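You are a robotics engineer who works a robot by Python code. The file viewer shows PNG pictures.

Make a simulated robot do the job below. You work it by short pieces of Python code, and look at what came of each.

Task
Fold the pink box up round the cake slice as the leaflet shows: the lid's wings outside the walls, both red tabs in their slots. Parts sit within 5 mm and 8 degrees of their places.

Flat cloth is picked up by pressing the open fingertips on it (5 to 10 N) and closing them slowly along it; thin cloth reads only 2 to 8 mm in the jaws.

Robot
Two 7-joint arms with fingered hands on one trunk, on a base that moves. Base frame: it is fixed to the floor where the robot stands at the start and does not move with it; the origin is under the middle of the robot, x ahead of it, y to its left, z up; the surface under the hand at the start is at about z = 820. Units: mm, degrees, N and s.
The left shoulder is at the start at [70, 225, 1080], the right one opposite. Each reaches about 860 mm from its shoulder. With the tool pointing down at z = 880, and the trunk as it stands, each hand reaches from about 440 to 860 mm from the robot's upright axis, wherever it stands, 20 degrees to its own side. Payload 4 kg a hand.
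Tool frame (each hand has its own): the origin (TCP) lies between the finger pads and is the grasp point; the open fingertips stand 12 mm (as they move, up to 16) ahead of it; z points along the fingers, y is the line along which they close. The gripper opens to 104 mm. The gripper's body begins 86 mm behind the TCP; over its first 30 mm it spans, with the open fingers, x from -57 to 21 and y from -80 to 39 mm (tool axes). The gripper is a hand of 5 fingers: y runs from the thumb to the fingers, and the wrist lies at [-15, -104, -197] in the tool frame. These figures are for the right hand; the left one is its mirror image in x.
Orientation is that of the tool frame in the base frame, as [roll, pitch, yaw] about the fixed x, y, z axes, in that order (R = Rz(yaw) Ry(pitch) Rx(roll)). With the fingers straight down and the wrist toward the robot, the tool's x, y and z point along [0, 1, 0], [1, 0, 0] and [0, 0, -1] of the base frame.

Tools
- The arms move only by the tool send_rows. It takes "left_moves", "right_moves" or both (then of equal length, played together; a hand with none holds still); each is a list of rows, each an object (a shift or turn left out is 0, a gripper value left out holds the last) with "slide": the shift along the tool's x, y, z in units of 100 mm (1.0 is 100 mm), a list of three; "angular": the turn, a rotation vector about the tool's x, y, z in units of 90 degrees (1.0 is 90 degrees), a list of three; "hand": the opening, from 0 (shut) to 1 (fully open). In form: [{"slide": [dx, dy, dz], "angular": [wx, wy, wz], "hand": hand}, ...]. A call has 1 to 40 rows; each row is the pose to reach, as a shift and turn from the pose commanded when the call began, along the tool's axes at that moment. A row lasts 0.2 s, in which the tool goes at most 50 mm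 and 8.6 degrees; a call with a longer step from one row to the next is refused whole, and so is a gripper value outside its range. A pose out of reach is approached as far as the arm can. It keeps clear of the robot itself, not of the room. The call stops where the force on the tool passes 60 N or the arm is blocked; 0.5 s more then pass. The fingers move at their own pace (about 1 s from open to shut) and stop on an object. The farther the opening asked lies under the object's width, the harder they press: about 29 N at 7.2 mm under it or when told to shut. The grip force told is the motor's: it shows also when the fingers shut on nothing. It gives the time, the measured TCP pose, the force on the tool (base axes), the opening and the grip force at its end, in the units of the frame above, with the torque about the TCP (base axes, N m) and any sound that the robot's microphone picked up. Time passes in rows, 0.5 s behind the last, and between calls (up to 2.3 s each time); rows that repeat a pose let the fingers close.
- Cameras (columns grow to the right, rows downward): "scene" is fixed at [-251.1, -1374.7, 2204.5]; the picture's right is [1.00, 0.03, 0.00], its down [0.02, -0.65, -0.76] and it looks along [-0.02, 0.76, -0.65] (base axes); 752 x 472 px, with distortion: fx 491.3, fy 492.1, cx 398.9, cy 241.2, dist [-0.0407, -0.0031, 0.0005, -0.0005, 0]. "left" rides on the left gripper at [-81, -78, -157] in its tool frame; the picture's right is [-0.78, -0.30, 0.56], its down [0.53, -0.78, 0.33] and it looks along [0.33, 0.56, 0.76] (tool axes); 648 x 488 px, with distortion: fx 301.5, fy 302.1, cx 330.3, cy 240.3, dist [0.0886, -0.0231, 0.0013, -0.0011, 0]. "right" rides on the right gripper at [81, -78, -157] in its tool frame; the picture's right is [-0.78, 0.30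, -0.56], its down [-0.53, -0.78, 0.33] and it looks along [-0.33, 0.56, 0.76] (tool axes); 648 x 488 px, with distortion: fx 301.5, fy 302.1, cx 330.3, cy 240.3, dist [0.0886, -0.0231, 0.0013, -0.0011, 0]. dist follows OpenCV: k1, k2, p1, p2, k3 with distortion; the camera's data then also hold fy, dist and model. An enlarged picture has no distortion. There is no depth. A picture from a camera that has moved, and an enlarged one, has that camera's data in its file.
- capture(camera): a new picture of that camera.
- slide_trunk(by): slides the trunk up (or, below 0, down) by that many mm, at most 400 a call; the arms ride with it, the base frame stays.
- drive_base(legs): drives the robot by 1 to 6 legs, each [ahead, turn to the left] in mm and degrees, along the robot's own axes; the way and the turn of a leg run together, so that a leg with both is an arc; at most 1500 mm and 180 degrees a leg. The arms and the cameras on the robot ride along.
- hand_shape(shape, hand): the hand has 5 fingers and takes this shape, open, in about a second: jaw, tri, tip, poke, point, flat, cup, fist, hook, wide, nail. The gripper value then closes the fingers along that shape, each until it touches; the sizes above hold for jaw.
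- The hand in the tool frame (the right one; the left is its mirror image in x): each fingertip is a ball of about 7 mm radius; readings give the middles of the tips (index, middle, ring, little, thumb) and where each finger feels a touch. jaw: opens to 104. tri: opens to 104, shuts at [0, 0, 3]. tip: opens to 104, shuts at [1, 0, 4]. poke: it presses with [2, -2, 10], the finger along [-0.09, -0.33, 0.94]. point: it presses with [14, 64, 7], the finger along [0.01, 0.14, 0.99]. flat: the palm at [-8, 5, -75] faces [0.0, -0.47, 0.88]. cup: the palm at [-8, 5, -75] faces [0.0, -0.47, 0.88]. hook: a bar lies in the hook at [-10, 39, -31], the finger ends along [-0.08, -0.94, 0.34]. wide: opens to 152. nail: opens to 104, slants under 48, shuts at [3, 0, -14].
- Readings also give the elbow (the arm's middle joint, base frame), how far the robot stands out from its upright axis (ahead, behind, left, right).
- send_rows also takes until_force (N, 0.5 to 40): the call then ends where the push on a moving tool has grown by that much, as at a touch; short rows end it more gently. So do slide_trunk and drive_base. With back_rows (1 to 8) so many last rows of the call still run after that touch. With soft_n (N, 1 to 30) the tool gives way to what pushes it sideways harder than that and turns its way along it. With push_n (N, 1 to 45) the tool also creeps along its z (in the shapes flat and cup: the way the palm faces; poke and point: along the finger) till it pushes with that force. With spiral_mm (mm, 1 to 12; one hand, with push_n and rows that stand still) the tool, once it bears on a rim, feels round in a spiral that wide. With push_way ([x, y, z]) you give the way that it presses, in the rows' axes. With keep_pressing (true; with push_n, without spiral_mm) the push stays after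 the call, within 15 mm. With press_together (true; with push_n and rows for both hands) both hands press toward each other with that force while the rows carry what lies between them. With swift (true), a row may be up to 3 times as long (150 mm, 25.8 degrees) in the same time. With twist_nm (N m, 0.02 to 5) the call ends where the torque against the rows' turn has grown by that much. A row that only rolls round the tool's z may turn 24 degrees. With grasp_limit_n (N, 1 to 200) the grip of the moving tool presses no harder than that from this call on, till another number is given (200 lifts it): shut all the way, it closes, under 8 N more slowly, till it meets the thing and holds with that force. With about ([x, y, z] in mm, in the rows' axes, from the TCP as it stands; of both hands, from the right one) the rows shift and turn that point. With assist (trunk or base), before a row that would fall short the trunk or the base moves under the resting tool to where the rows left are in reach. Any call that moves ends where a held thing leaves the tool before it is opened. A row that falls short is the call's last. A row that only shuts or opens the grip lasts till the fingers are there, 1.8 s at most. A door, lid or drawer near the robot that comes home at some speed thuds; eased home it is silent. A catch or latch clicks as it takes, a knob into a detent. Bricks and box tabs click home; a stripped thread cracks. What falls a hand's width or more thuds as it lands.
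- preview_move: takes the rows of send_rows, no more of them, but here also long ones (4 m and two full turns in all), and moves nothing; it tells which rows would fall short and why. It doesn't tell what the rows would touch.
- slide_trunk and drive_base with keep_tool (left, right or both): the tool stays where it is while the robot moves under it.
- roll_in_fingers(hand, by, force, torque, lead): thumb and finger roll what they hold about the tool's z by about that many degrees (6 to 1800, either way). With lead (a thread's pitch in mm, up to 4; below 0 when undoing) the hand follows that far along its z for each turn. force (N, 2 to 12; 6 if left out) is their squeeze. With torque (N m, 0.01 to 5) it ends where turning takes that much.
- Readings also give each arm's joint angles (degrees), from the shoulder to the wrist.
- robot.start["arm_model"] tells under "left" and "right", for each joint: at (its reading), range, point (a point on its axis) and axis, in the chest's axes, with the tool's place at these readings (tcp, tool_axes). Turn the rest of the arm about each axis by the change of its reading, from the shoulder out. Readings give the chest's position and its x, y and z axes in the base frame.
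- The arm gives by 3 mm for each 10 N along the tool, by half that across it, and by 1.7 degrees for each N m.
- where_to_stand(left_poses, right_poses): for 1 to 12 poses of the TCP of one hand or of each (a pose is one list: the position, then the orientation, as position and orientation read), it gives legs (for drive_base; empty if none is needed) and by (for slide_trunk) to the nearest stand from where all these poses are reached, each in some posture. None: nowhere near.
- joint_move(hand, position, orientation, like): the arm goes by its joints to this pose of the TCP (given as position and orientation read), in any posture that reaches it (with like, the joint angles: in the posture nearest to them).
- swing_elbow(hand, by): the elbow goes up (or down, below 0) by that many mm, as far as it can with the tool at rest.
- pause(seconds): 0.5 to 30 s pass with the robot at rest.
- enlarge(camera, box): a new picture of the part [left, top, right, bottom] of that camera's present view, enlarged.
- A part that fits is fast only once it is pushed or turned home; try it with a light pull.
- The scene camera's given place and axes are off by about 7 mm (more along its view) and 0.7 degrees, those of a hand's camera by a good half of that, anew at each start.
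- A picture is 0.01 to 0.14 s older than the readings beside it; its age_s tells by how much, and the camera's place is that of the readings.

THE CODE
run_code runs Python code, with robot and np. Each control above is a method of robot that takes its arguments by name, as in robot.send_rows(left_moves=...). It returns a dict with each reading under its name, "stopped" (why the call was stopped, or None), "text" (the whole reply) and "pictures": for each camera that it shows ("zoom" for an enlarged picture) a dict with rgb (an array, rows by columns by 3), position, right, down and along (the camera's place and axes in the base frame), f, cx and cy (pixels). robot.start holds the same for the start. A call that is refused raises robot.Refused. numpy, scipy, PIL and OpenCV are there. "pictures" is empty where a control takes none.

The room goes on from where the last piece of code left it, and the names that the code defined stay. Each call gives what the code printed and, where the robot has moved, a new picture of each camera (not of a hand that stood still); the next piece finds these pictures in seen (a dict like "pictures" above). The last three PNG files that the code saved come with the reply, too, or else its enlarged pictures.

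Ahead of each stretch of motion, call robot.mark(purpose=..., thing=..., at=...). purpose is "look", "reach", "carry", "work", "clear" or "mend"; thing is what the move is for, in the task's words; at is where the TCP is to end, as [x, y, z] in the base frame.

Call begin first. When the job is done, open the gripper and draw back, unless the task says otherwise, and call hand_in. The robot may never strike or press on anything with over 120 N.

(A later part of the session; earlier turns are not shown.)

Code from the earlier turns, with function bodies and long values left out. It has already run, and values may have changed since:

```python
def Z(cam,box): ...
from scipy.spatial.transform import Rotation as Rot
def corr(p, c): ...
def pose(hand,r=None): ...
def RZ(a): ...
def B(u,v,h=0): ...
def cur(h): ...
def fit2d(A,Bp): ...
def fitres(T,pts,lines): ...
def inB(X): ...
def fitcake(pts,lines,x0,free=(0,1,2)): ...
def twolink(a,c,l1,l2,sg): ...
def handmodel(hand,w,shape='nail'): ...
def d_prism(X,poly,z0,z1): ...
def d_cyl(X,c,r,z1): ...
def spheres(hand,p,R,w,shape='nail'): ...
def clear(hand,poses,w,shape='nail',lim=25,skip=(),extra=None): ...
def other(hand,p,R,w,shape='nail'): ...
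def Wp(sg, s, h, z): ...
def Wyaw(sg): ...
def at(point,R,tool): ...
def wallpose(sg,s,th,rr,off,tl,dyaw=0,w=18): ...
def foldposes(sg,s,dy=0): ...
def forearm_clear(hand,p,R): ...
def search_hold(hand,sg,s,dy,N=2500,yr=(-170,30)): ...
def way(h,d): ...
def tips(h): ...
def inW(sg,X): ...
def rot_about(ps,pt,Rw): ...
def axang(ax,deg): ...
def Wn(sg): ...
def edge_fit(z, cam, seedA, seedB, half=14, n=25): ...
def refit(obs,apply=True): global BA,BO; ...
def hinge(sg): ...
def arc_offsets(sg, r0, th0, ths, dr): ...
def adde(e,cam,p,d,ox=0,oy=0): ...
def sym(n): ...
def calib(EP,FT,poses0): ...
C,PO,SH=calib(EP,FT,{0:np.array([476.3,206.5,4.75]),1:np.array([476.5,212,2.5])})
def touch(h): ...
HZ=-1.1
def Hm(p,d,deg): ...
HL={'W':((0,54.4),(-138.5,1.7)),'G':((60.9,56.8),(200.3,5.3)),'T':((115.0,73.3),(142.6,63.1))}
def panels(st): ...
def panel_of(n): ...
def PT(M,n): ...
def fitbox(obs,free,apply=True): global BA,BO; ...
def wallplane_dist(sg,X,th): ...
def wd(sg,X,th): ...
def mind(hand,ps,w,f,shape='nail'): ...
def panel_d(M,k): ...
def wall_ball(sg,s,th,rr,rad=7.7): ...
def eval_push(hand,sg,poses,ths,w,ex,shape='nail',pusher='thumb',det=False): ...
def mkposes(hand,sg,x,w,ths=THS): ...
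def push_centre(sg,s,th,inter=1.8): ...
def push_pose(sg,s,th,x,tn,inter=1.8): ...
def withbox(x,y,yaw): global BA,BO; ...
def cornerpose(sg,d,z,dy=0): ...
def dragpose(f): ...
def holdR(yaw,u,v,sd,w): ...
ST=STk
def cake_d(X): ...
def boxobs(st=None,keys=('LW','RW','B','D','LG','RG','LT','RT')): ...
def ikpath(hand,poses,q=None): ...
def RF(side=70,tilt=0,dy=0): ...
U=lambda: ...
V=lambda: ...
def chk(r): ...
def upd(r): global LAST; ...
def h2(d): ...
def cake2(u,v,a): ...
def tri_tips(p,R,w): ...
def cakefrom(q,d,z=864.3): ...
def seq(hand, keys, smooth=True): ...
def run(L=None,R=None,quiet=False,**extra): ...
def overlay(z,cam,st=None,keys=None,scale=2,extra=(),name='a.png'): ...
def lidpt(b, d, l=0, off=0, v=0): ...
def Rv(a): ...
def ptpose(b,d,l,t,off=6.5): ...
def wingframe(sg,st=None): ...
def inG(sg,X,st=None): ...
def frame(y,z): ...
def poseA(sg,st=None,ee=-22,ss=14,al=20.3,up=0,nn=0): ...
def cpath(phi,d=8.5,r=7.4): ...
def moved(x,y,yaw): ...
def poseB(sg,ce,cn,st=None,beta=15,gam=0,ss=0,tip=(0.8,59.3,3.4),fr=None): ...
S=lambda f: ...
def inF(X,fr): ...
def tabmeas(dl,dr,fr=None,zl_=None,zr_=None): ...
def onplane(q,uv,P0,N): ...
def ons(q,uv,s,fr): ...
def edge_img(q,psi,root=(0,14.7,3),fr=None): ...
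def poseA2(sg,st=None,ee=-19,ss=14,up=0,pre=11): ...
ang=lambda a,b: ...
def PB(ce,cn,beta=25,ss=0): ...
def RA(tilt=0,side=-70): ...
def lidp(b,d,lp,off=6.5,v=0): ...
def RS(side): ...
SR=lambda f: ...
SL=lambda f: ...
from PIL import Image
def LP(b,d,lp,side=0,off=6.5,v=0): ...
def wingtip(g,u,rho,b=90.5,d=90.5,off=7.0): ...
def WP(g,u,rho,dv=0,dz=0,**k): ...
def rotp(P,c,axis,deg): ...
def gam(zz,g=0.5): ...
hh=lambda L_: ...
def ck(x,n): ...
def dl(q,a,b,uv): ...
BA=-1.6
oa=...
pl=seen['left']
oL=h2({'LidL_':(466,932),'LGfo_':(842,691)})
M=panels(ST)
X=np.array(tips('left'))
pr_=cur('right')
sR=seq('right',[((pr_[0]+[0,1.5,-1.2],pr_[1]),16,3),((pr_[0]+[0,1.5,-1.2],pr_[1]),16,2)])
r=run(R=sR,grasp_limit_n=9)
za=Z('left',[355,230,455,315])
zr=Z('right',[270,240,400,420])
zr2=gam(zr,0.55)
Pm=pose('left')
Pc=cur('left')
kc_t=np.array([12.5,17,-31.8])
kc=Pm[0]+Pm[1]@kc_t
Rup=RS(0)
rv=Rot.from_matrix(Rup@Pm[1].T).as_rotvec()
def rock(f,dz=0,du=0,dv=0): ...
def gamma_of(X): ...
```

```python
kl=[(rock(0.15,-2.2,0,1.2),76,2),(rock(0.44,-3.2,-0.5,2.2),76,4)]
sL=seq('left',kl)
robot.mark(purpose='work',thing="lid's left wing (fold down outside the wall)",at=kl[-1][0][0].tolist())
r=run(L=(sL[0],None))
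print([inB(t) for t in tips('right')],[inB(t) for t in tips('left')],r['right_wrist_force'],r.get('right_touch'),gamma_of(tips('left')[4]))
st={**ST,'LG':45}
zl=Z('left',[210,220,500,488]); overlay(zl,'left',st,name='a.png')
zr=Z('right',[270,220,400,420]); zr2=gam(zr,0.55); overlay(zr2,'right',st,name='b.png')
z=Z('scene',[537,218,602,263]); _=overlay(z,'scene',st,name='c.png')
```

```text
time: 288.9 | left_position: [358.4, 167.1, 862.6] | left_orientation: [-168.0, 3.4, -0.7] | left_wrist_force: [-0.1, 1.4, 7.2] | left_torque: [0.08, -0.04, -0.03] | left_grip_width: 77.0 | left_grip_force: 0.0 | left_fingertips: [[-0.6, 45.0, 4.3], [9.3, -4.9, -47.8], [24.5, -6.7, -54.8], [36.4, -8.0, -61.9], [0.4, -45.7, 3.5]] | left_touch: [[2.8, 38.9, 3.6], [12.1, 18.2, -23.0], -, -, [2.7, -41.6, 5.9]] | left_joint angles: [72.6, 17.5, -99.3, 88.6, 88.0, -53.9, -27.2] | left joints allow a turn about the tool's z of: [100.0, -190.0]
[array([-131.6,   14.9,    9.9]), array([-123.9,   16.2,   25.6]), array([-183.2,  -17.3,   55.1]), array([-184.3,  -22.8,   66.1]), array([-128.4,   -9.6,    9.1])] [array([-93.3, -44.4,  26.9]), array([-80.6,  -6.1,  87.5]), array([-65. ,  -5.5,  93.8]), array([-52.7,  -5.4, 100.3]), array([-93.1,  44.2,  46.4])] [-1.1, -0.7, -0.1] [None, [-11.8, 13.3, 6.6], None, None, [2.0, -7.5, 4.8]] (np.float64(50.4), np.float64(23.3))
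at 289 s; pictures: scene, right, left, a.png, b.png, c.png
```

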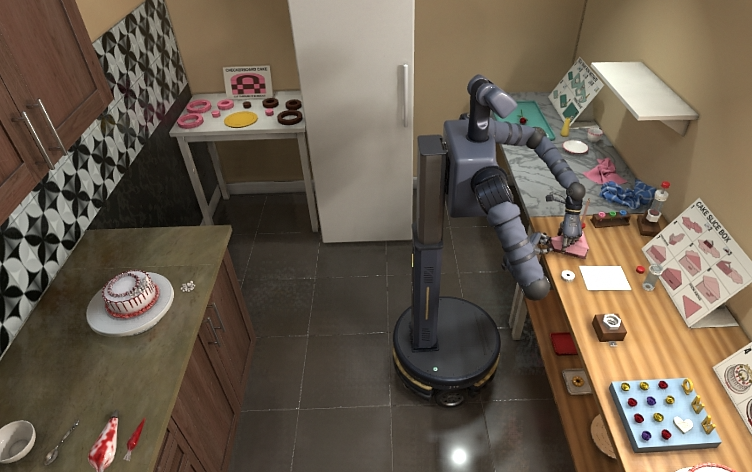

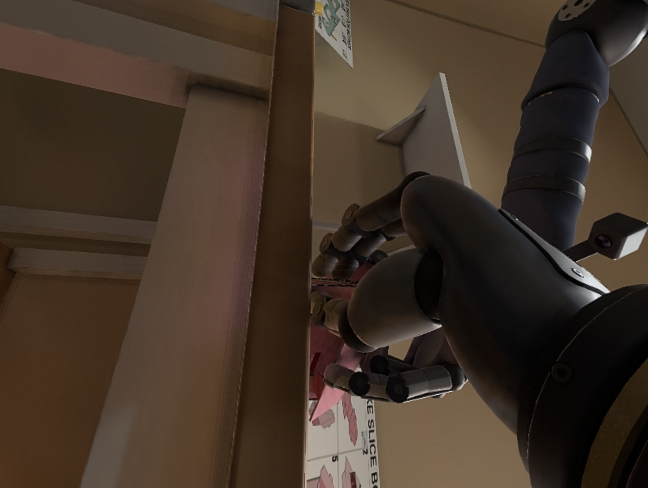

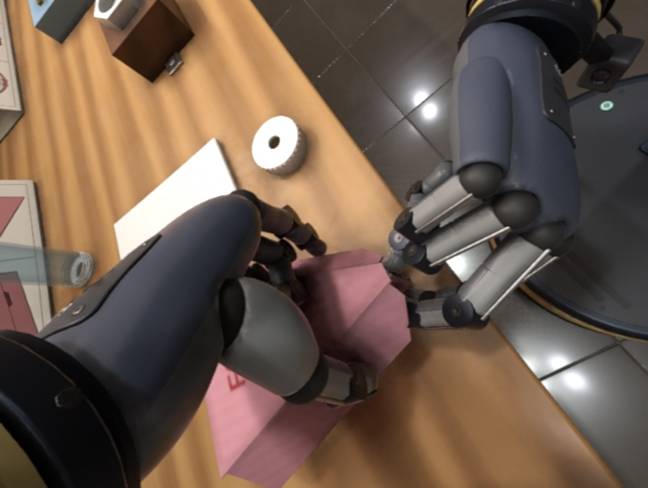

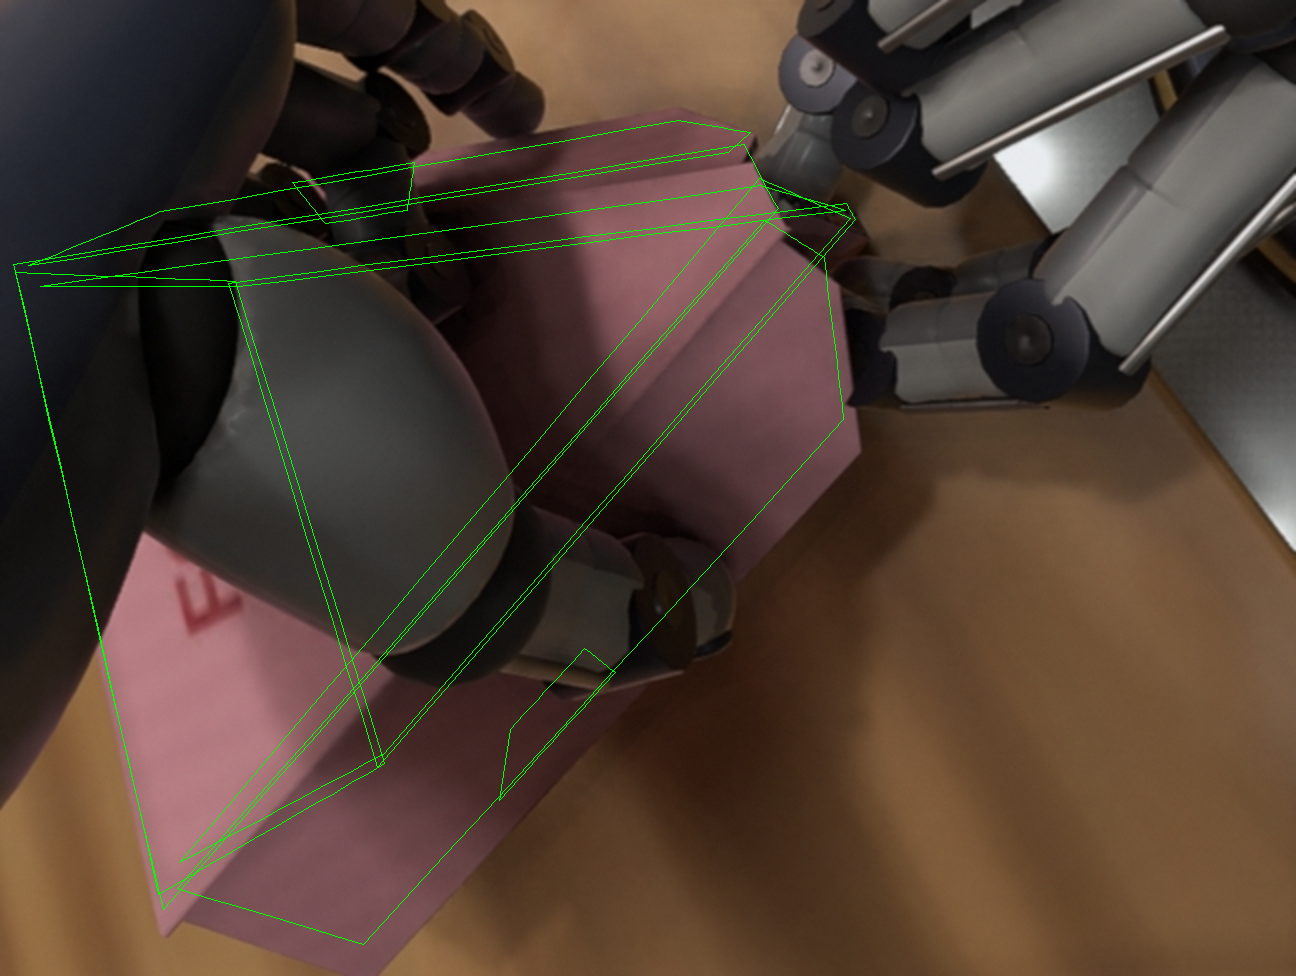

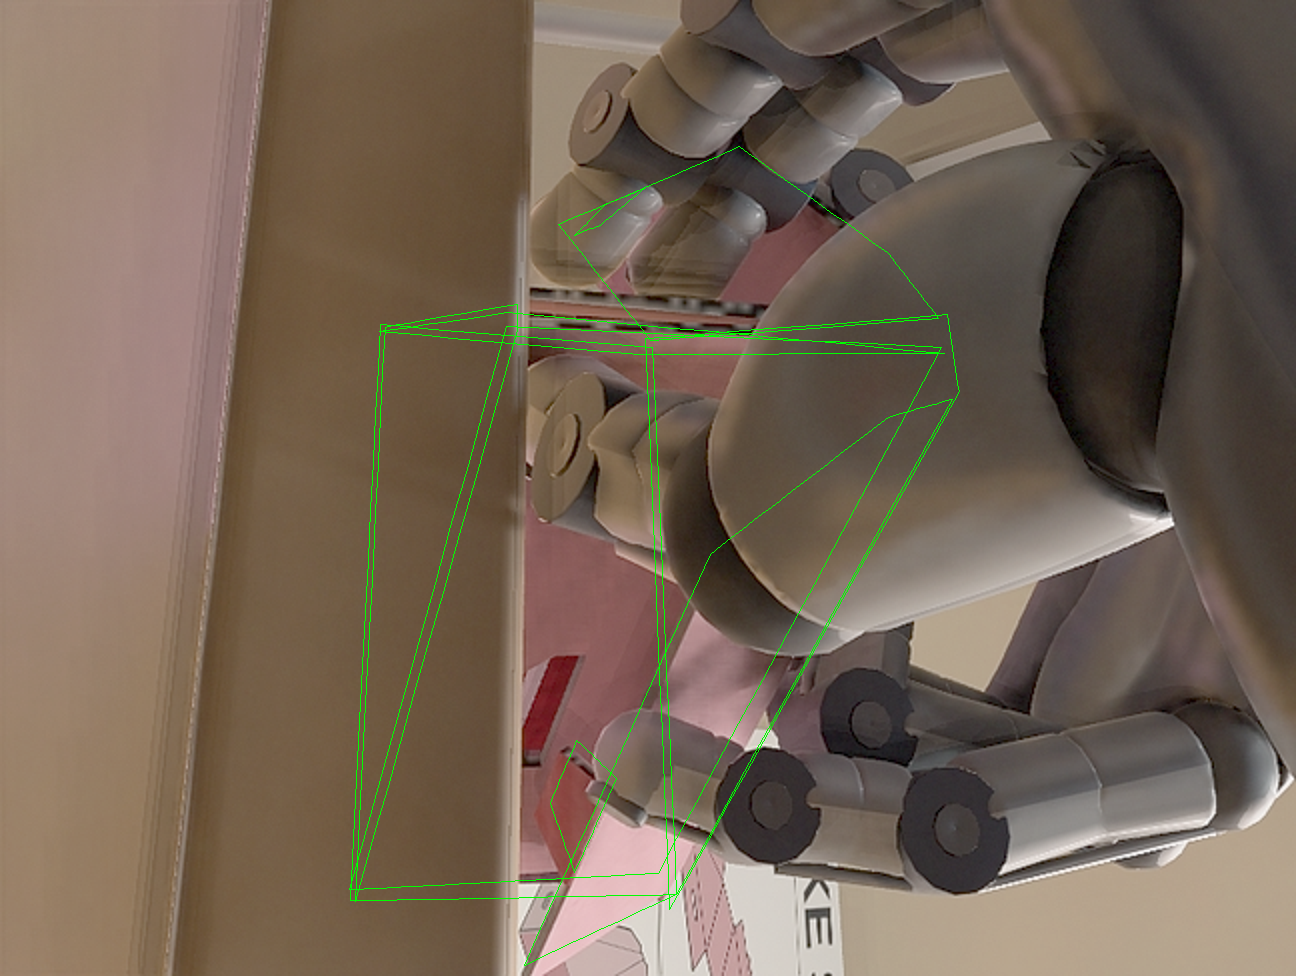

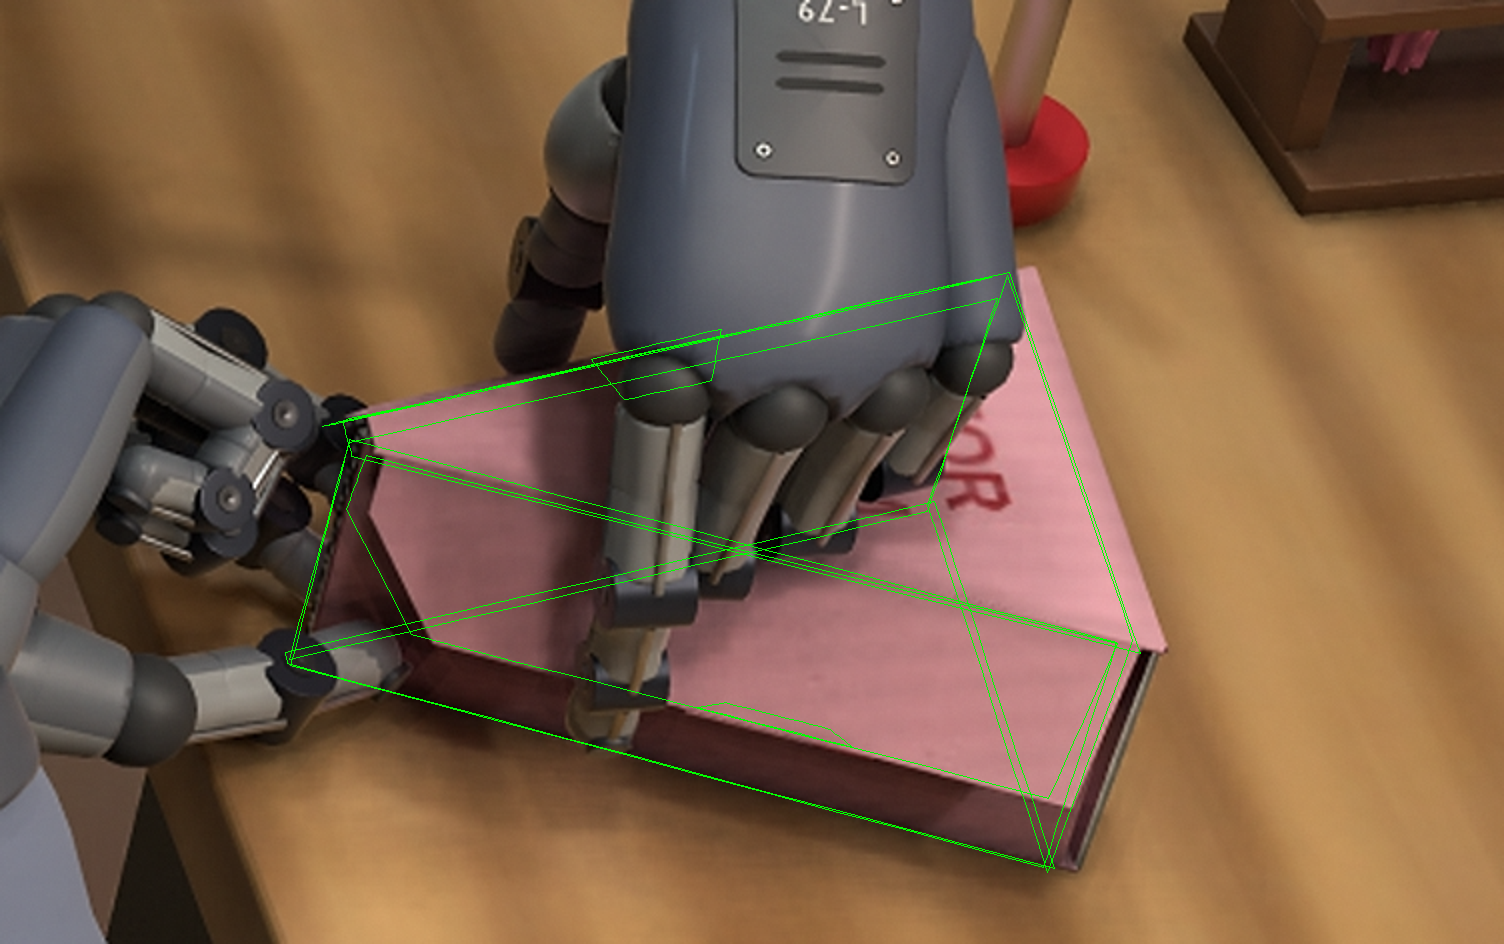

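```python
pr_=cur('right')
kr=[((pr_[0]+[-2,0.5,0],pr_[1]),26,2),((pr_[0]+[-18,1,1.5],pr_[1]),30,2),((B(-172,2,26),RA(8)),40,5),((B(-172,2,26),RA(8)),40,6)]
sR=seq('right',kr)
kl=[(rock(0.47,-3.2,-0.8,2.4),76,3),(rock(0.78,-3.2,-2,4.3),70,3),(rock(1.0,-3.0,-3.2,6),58,3),(rock(1.0,-2.5,-3.8,6.5),44,4),(rock(1.0,-2.5,-3.8,6.5),44,2)]
sL=seq('left',kl); print(len(sL[0]),len(sR[0]),inB(kl[-1][0][0]))
robot.mark(purpose='work',thing="lid's wings and red tabs (press into the slots)",at=kl[-1][0][0].tolist())
r=run(L=sL,R=sR,grasp_limit_n=14)
print([inB(t) for t in tips('left')])
st={**ST,'LG':90,'RG':90,'LW':90,'RW':90}
zl=Z('left',[200,220,490,488]); overlay(zl,'left',st,name='a.png')
zr=Z('right',[210,220,440,450]); zr2=gam(zr,0.6); overlay(zr2,'right',st,name='b.png')
z=Z('scene',[537,218,602,263]); _=overlay(z,'scene',st,name='c.png')
```

```text
15 15 [-93.7  -0.5  34. ]
time: 293.4 | left_position: [356.1, 167.8, 858.2] | left_orientation: [179.7, -0.1, -2.0] | left_wrist_force: [0.5, 1.7, 6.6] | left_mean force: [0.05, 0.48, 5.68] | left_torque: [-0.14, -0.07, -0.01] | left_grip_width: 44.5 | left_grip_force: 0.0 | left_fingertips: [[0.0, 30.3, 4.5], [9.3, -4.9, -47.8], [23.6, -7.8, -55.9], [36.4, -8.0, -61.9], [-0.7, -30.0, 3.1]] | left_touch: [-, [11.4, 17.0, -23.3], -, -, -] | left_joint angles: [67.2, 24.9, -96.1, 92.6, 90.4, -43.7, -37.7] | right_position: [279.3, 173.0, 847.7] | right_orientation: [-158.0, 68.4, -161.5] | right_wrist_force: [-0.2, 0.3, 0.1] | right_mean force: [-0.03, 0.04, -0.02] | right_torque: [0.0, -0.01, 0.02] | right_grip_width: 39.1 | right_grip_force: 0.1 | right_fingertips: [[9.1, 26.4, 4.1], [-9.3, 26.7, 4.1], [-24.3, -7.5, -56.3], [-36.3, -7.8, -62.0], [-0.6, -27.0, 2.7]] | right_joint angles: [27.5, 33.6, -101.2, 119.5, -49.5, -66.6,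 5.4] | left joints allow a turn about the tool's z of: [150.0, -130.0] | right joints allow a turn about the tool's z of: [180.0, -140.0] | heard: click, click
[array([-95.3, -30.9,  31.7]), array([-86. ,   4.5,  83.8]), array([-71.7,   7.5,  91.9]), array([-58.9,   7.7,  97.9]), array([-95.8,  29.4,  32.7])]
at 293 s; pictures: scene, right, left, a.png, b.png, c.png
```

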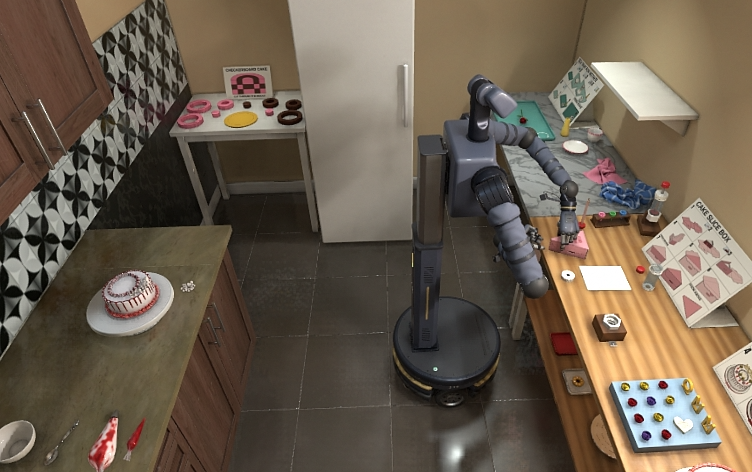

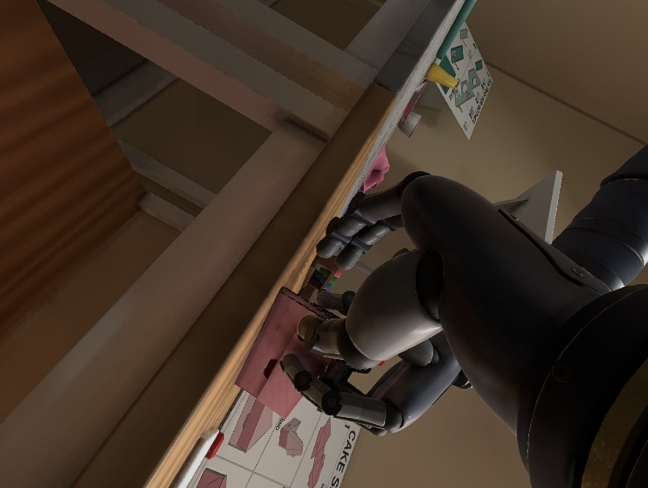

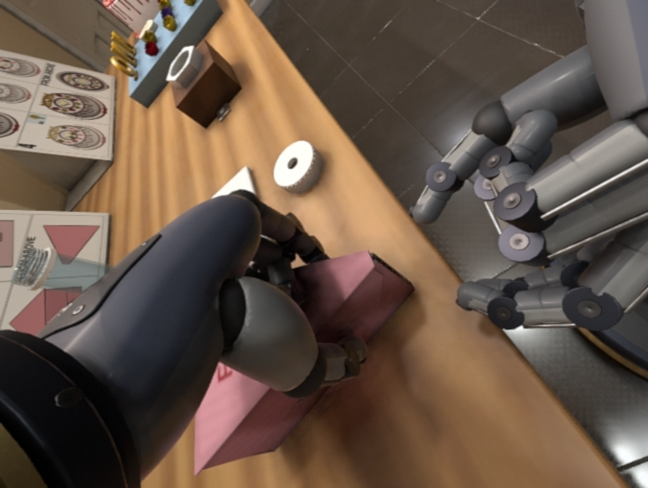

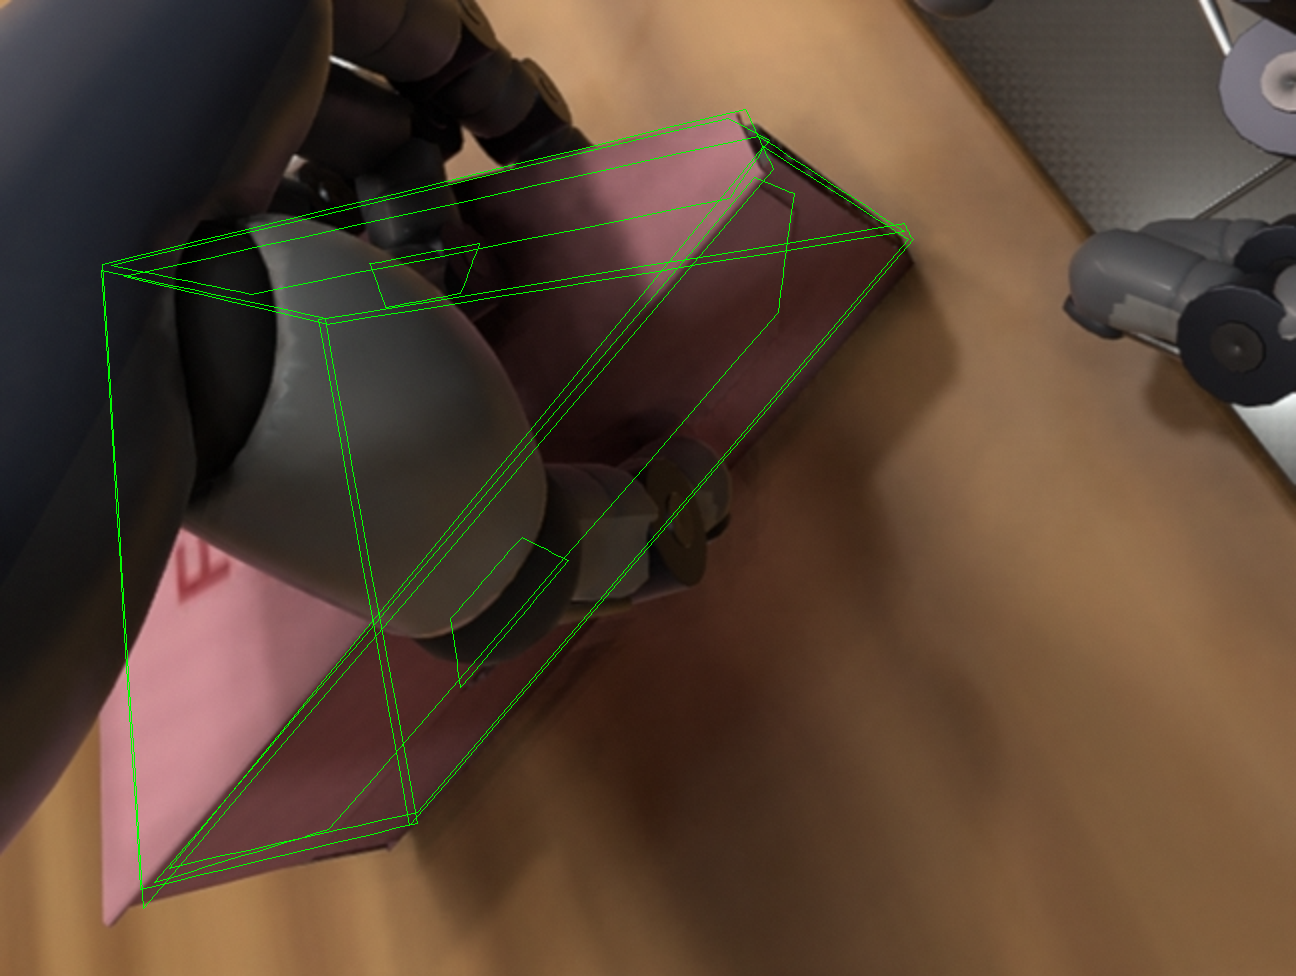

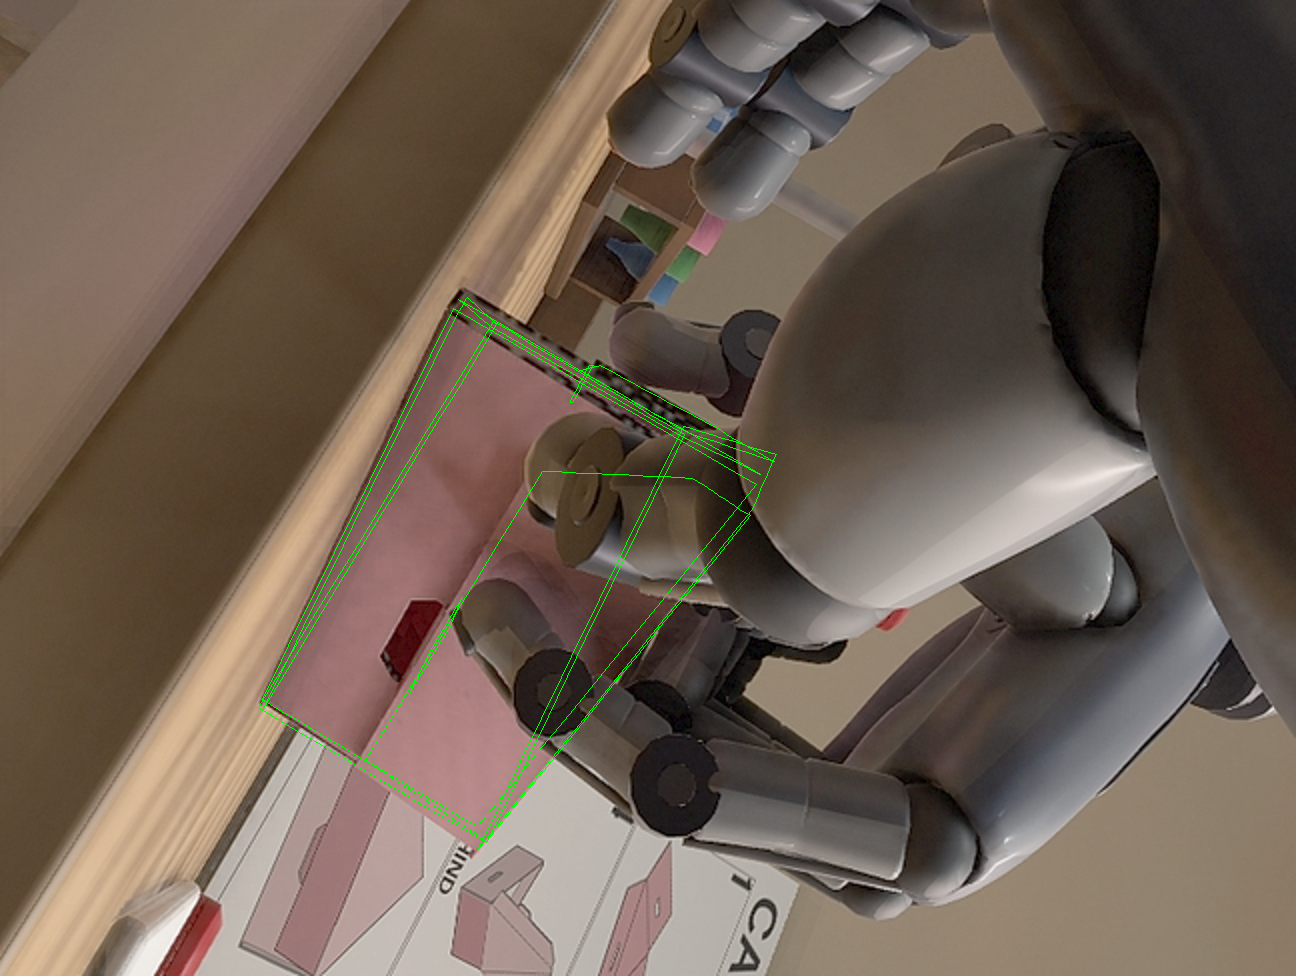

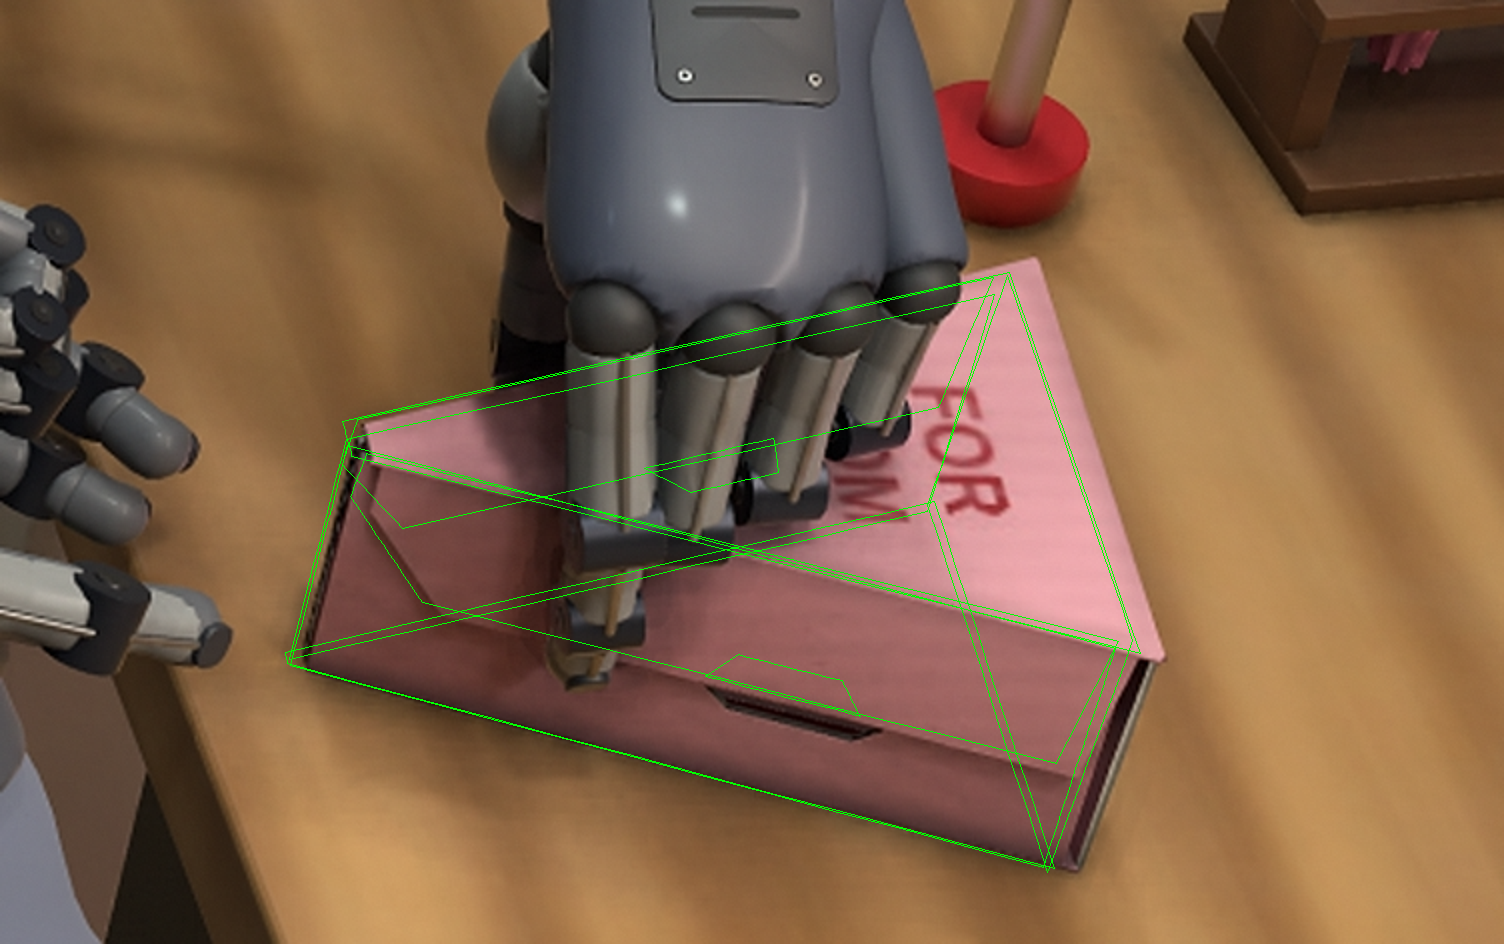

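```python
za=Z('right',[272,280,345,335]); Image.fromarray(gam(za)['rgb']).resize((1296,976),Image.BICUBIC).save('a.png')
zb=Z('right',[240,345,300,405]); Image.fromarray(gam(zb)['rgb']).resize((1296,976),Image.BICUBIC).save('b.png')
zc=Z('left',[255,375,345,460]); Image.fromarray(gam(zc,0.45)['rgb']).resize((1296,976),Image.BICUBIC).save('c.png')
```

```text
at 293 s; pictures: a.png, b.png, c.png
```

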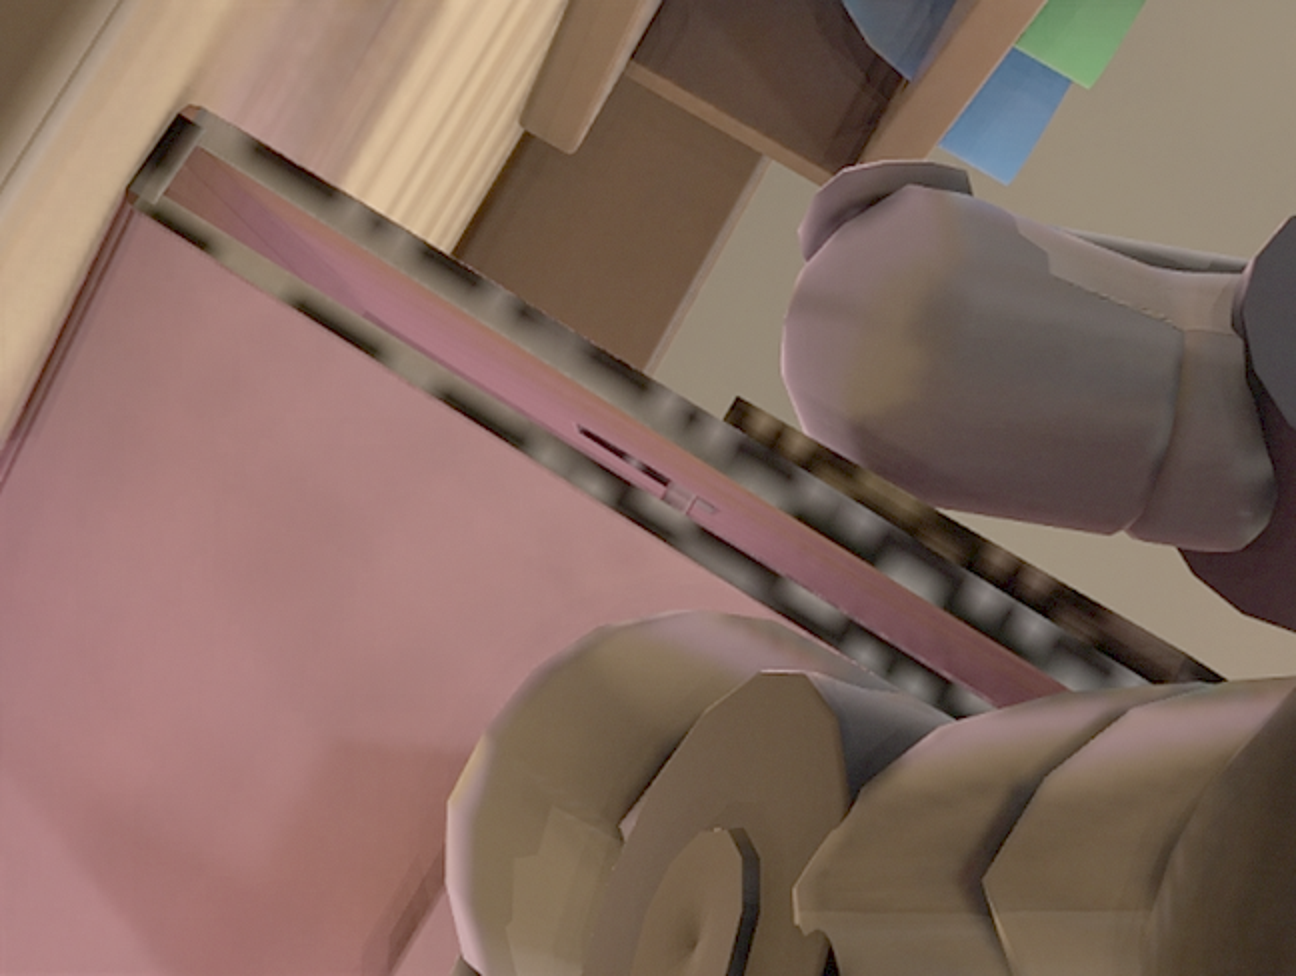

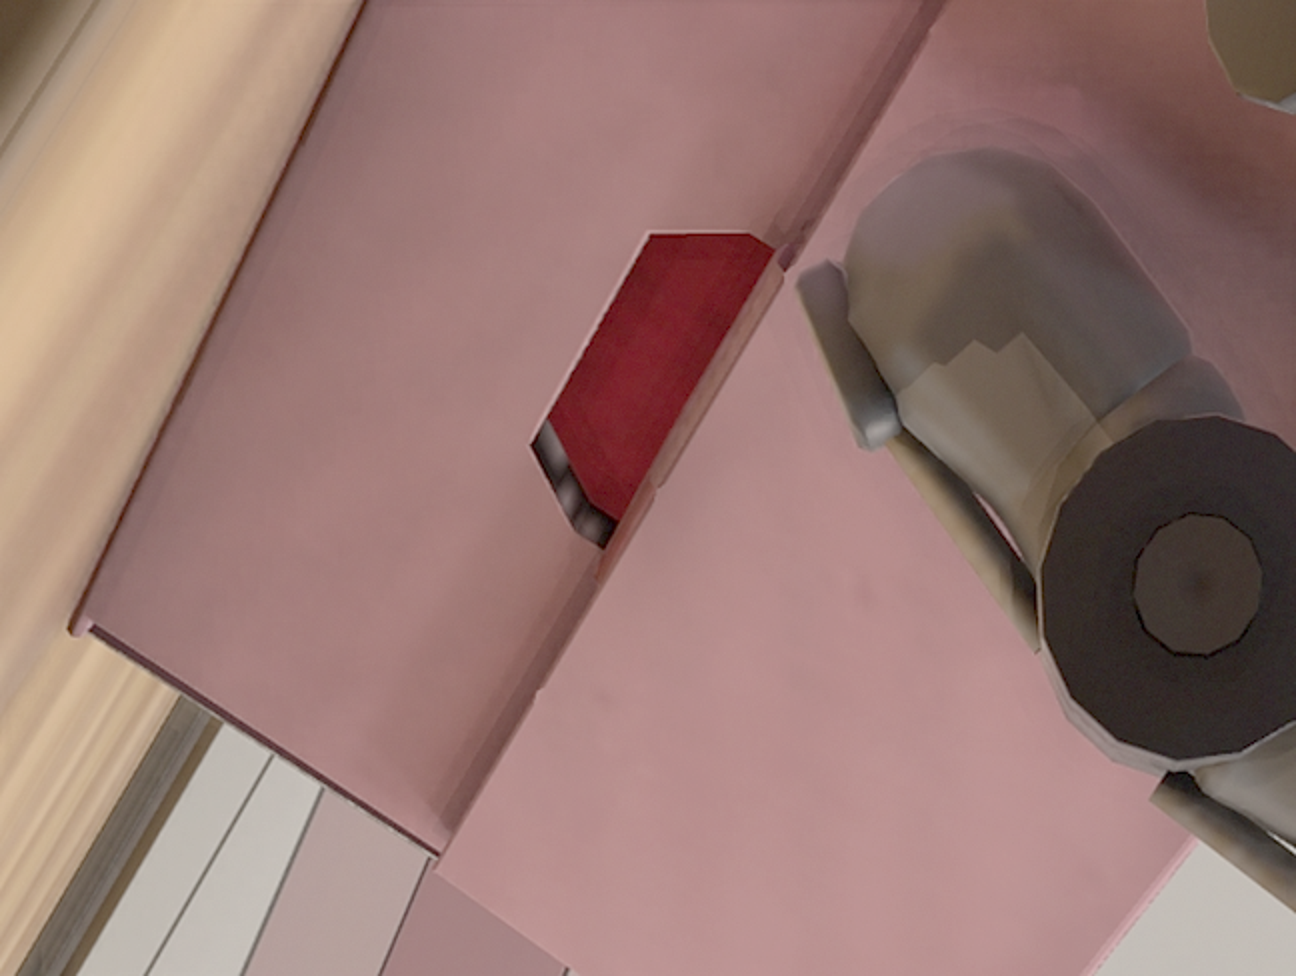

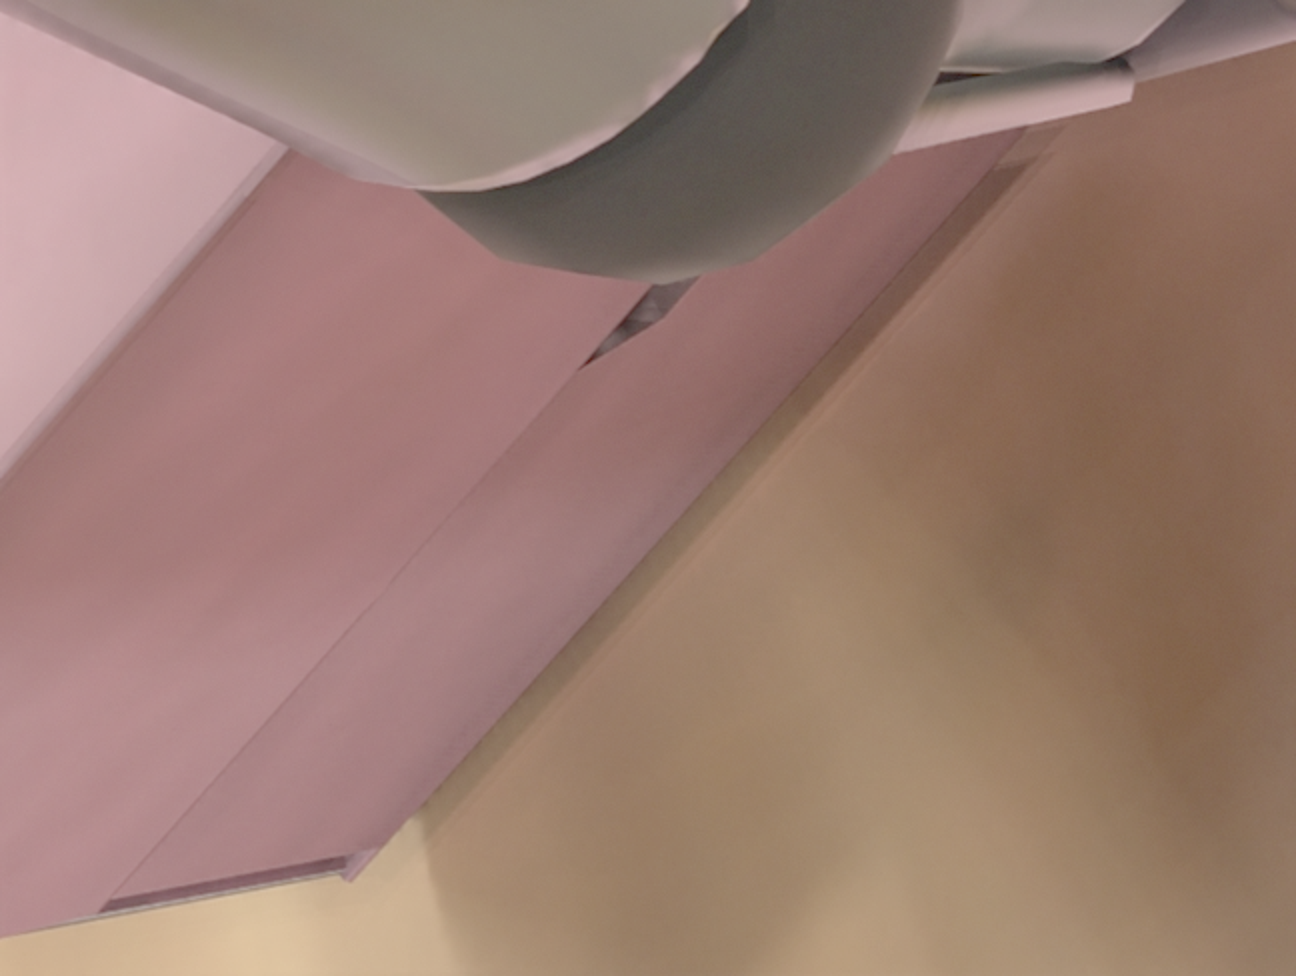

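```python
oa=hh([('apexL',(203,147)),('apexR',(163,197)),('RWfh-RWfo',(640,495)),('RWfh-RWfo',(990,708)),('LWfh-LWfo',(640,408)),('LWfh-LWfo',(1060,686)),('LGfo_',(738,396))])
ob=hh([('RS4_',(648,231)),('RS3_',(529,445)),('RS2_',(572,531)),('RS5_',(751,232)),('FbR_',(68,631)),('RGbo_',(436,871))])
oR=hh([('LidR_',(475,852))])
ST.update(LW=90,RW=90,LG=90,RG=90,x=453,B=88.5,D=92); STk=dict(ST)
fitbox([(za,'right',oa,0,0),(zb,'right',ob,0,0),(zr,'right',oR,0,0)],['y','yaw','dz','roll','pitch','LW','RW','RG','LG'],apply=True)
MF=panels(ST)['F']; qa=corr(za,C['right']); qb=corr(zb,C['right'])
for v in (6,5,4,3,2,1,0,-1):
    x=[-46-(v+1.2)*0.38,v,0.3]
    a_=dl(qa,ck(x,'TL'),ck(x,'tl'),(319.7,247.2)); b_=dl(qb,ck(x,'BR'),ck(x,'br'),(308,259))
    print(v,'tip edge vs right wall edge px',round(a_,1),'| BR edge vs slot end px',round(b_,1))
ST.clear(); ST.update(STk); BO=np.array([ST['x'],ST['y'],822.2]); BA=ST['yaw']
zs=Z('scene',[565,247,580,257]); print(zs['f']); Image.fromarray(gam(zs,0.35)['rgb']).resize((1504,944),Image.BICUBIC).save('c.png')
```

```text
{'y': '166.7±0.5', 'yaw': '-1.6±0.3', 'dz': '0.8±0.7', 'roll': '1.1±0.7', 'pitch': '-0.5±0.4', 'LW': '89.6±1.1', 'RW': '89.7±1.1', 'RG': '88.5±1.2', 'LG': '92.1±1.3'} res [0.1, -0.2, -0.0, 0.5, 0.5, 0.3, -0.5, -0.1, -0.7, -0.1, -0.8, -0.2, -0.1, 0.2, -0.8, -1.2, 1.0, 0.4, 2.4, 0.4, 0.4, 0.4, -0.8, 0.3]
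6 tip edge vs right wall edge px -22.2 | BR edge vs slot end px -14.3
5 tip edge vs right wall edge px -10.0 | BR edge vs slot end px -4.7
4 tip edge vs right wall edge px 2.3 | BR edge vs slot end px 4.8
3 tip edge vs right wall edge px 14.6 | BR edge vs slot end px 14.4
2 tip edge vs right wall edge px 26.9 | BR edge vs slot end px 24.0
1 tip edge vs right wall edge px 39.2 | BR edge vs slot end px 33.6
0 tip edge vs right wall edge px 51.6 | BR edge vs slot end px 43.2
-1 tip edge vs right wall edge px 64.0 | BR edge vs slot end px 52.8
7035.6
at 293 s; pictures: c.png
```

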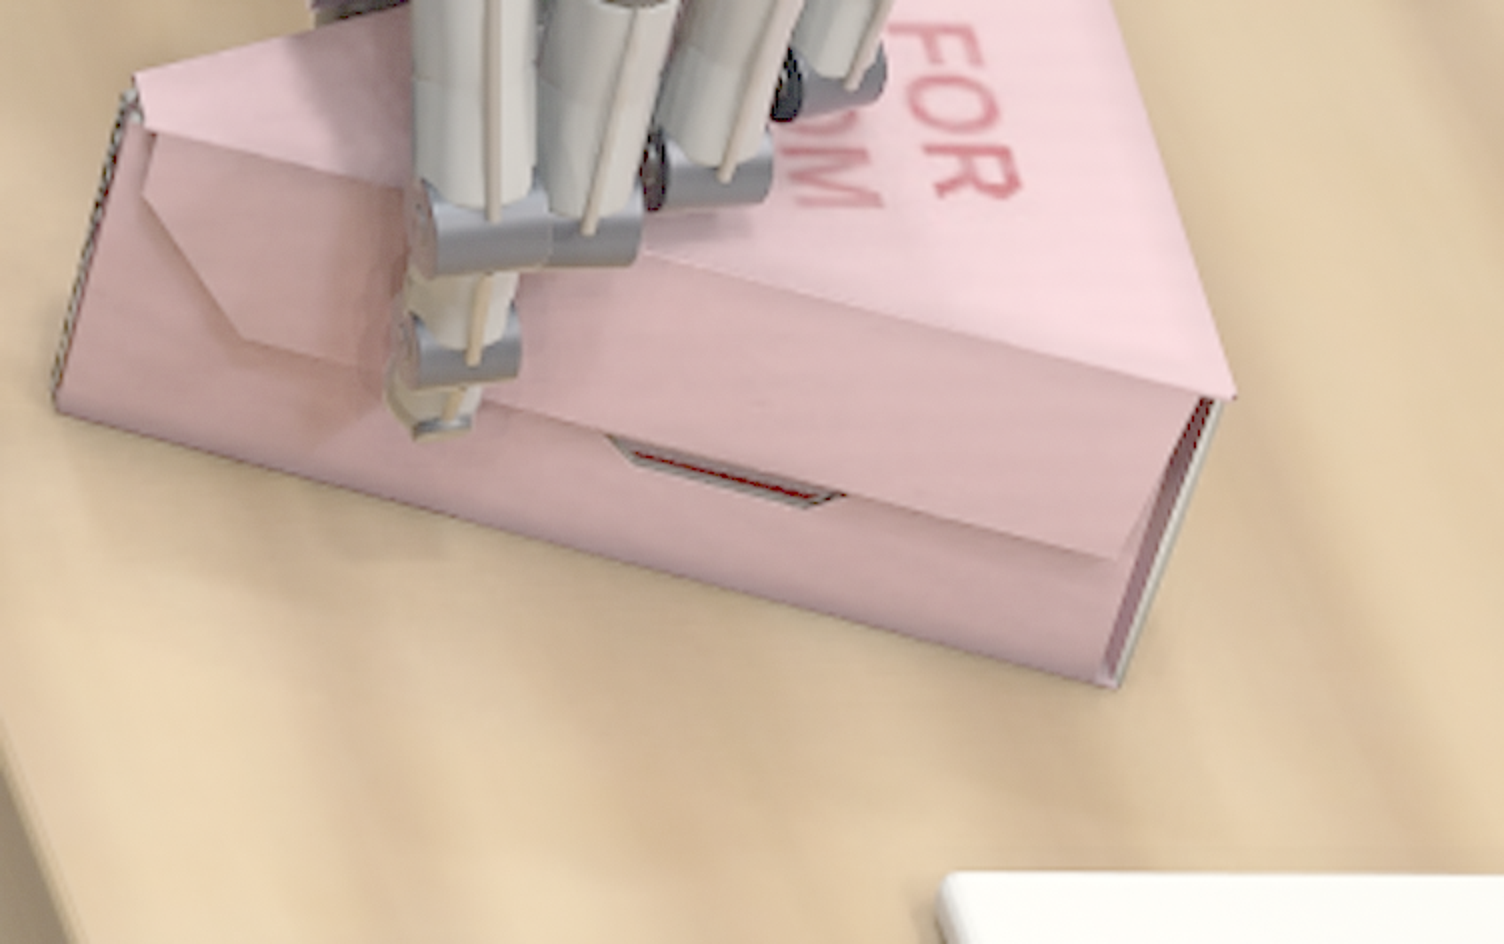

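```python
pc=cur('left'); pr_=cur('right')
kl=[((pc[0]+[0,0,5],pc[1]),66,2),((pc[0]+[0,0,45],pc[1]),84,3),((pc[0]+[-10,25,125],pc[1]),104,4)]
sL=seq('left',kl)
kr=[((pr_[0]+[-5,0,1],pr_[1]),50,2),((pr_[0]+[-45,-25,30],pr_[1]),104,7)]
sR=seq('right',kr)
for i in range(9): print(i,clear('left',[sL[0][i]],sL[1][i],'tip',lim=20,extra={**boxobs(ST,('D','LG','RG')),**other('right',*sR[0][i],sR[1][i],'tri')},skip=('cake',)))
robot.mark(purpose='clear',thing='pink box',at=kl[-1][0][0].tolist())
r=run(L=sL,R=sR)
zl=Z('left',[250,230,450,420]); overlay(gam(zl,0.7),'left',name=None); Image.fromarray(gam(zl,0.7)['rgb']).resize((1296,976),Image.BICUBIC).save('a.png')
zr=Z('right',[200,230,380,400]); Image.fromarray(gam(zr,0.6)['rgb']).resize((1296,976),Image.BICUBIC).save('b.png')
z=Z('scene',[537,218,602,263]); Image.fromarray(z['rgb']).resize((1504,944),Image.BICUBIC).save('c.png')
```

```text
0 {'D': (-1.6, 'curl', 0), 'LG': (2.1, 'thumb2', 0), 'RG': (0.9, 'curl', 0)}
1 {'D': (1.9, 'curl', 0), 'LG': (6.1, 'thumb2', 0), 'RG': (4.0, 'curl', 0)}
2 {'D': (10.5, 'curl', 0), 'LG': (10.8, 'thumb2', 0), 'RG': (12.2, 'curl', 0)}
3 {'D': (16.5, 'thumbtip', 0), 'LG': (15.4, 'thumbtip', 0), 'RG': (16.7, 'indextip', 0)}
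4 {}
5 {}
6 {}
7 {}
8 {}
time: 295.7 | left_position: [346.9, 191.9, 980.5] | left_orientation: [-180.0, 0.1, -2.0] | left_wrist_force: [-0.3, -0.6, 0.4] | left_torque: [-0.01, 0.02, -0.01] | left_grip_width: 103.9 | left_grip_force: 0.0 | left_fingertips: [[-0.2, 58.0, 1.7], [8.5, -3.0, -46.7], [23.6, -7.8, -55.9], [36.4, -8.0, -61.9], [-0.4, -59.1, 1.7]] | left_joint angles: [78.5, 32.5, -90.5, 106.1, 96.4, -53.0, -29.8] | right_position: [233.9, 149.7, 877.6] | right_orientation: [-158.0, 68.4, -161.5] | right_wrist_force: [-0.8, -0.8, -0.2] | right_torque: [0.0, 0.02, 0.01] | right_grip_width: 96.4 | right_grip_force: 0.0 | right_fingertips: [[9.1, 55.2, 4.0], [-7.3, 58.8, 3.6], [-24.3, -7.5, -56.3], [-36.3, -7.8, -62.0], [1.3, -58.8, 0.5]] | right_joint angles: [24.0, 38.1, -104.6, 128.9, -54.5, -72.0, 2.2] | left joints allow a turn about the tool's z of: [160.0, -170.0] | right joints allow a turn about the tool's z of: [190.0, -80.0]
at 299 s; pictures: scene, right, left, a.png, b.png, c.png
```

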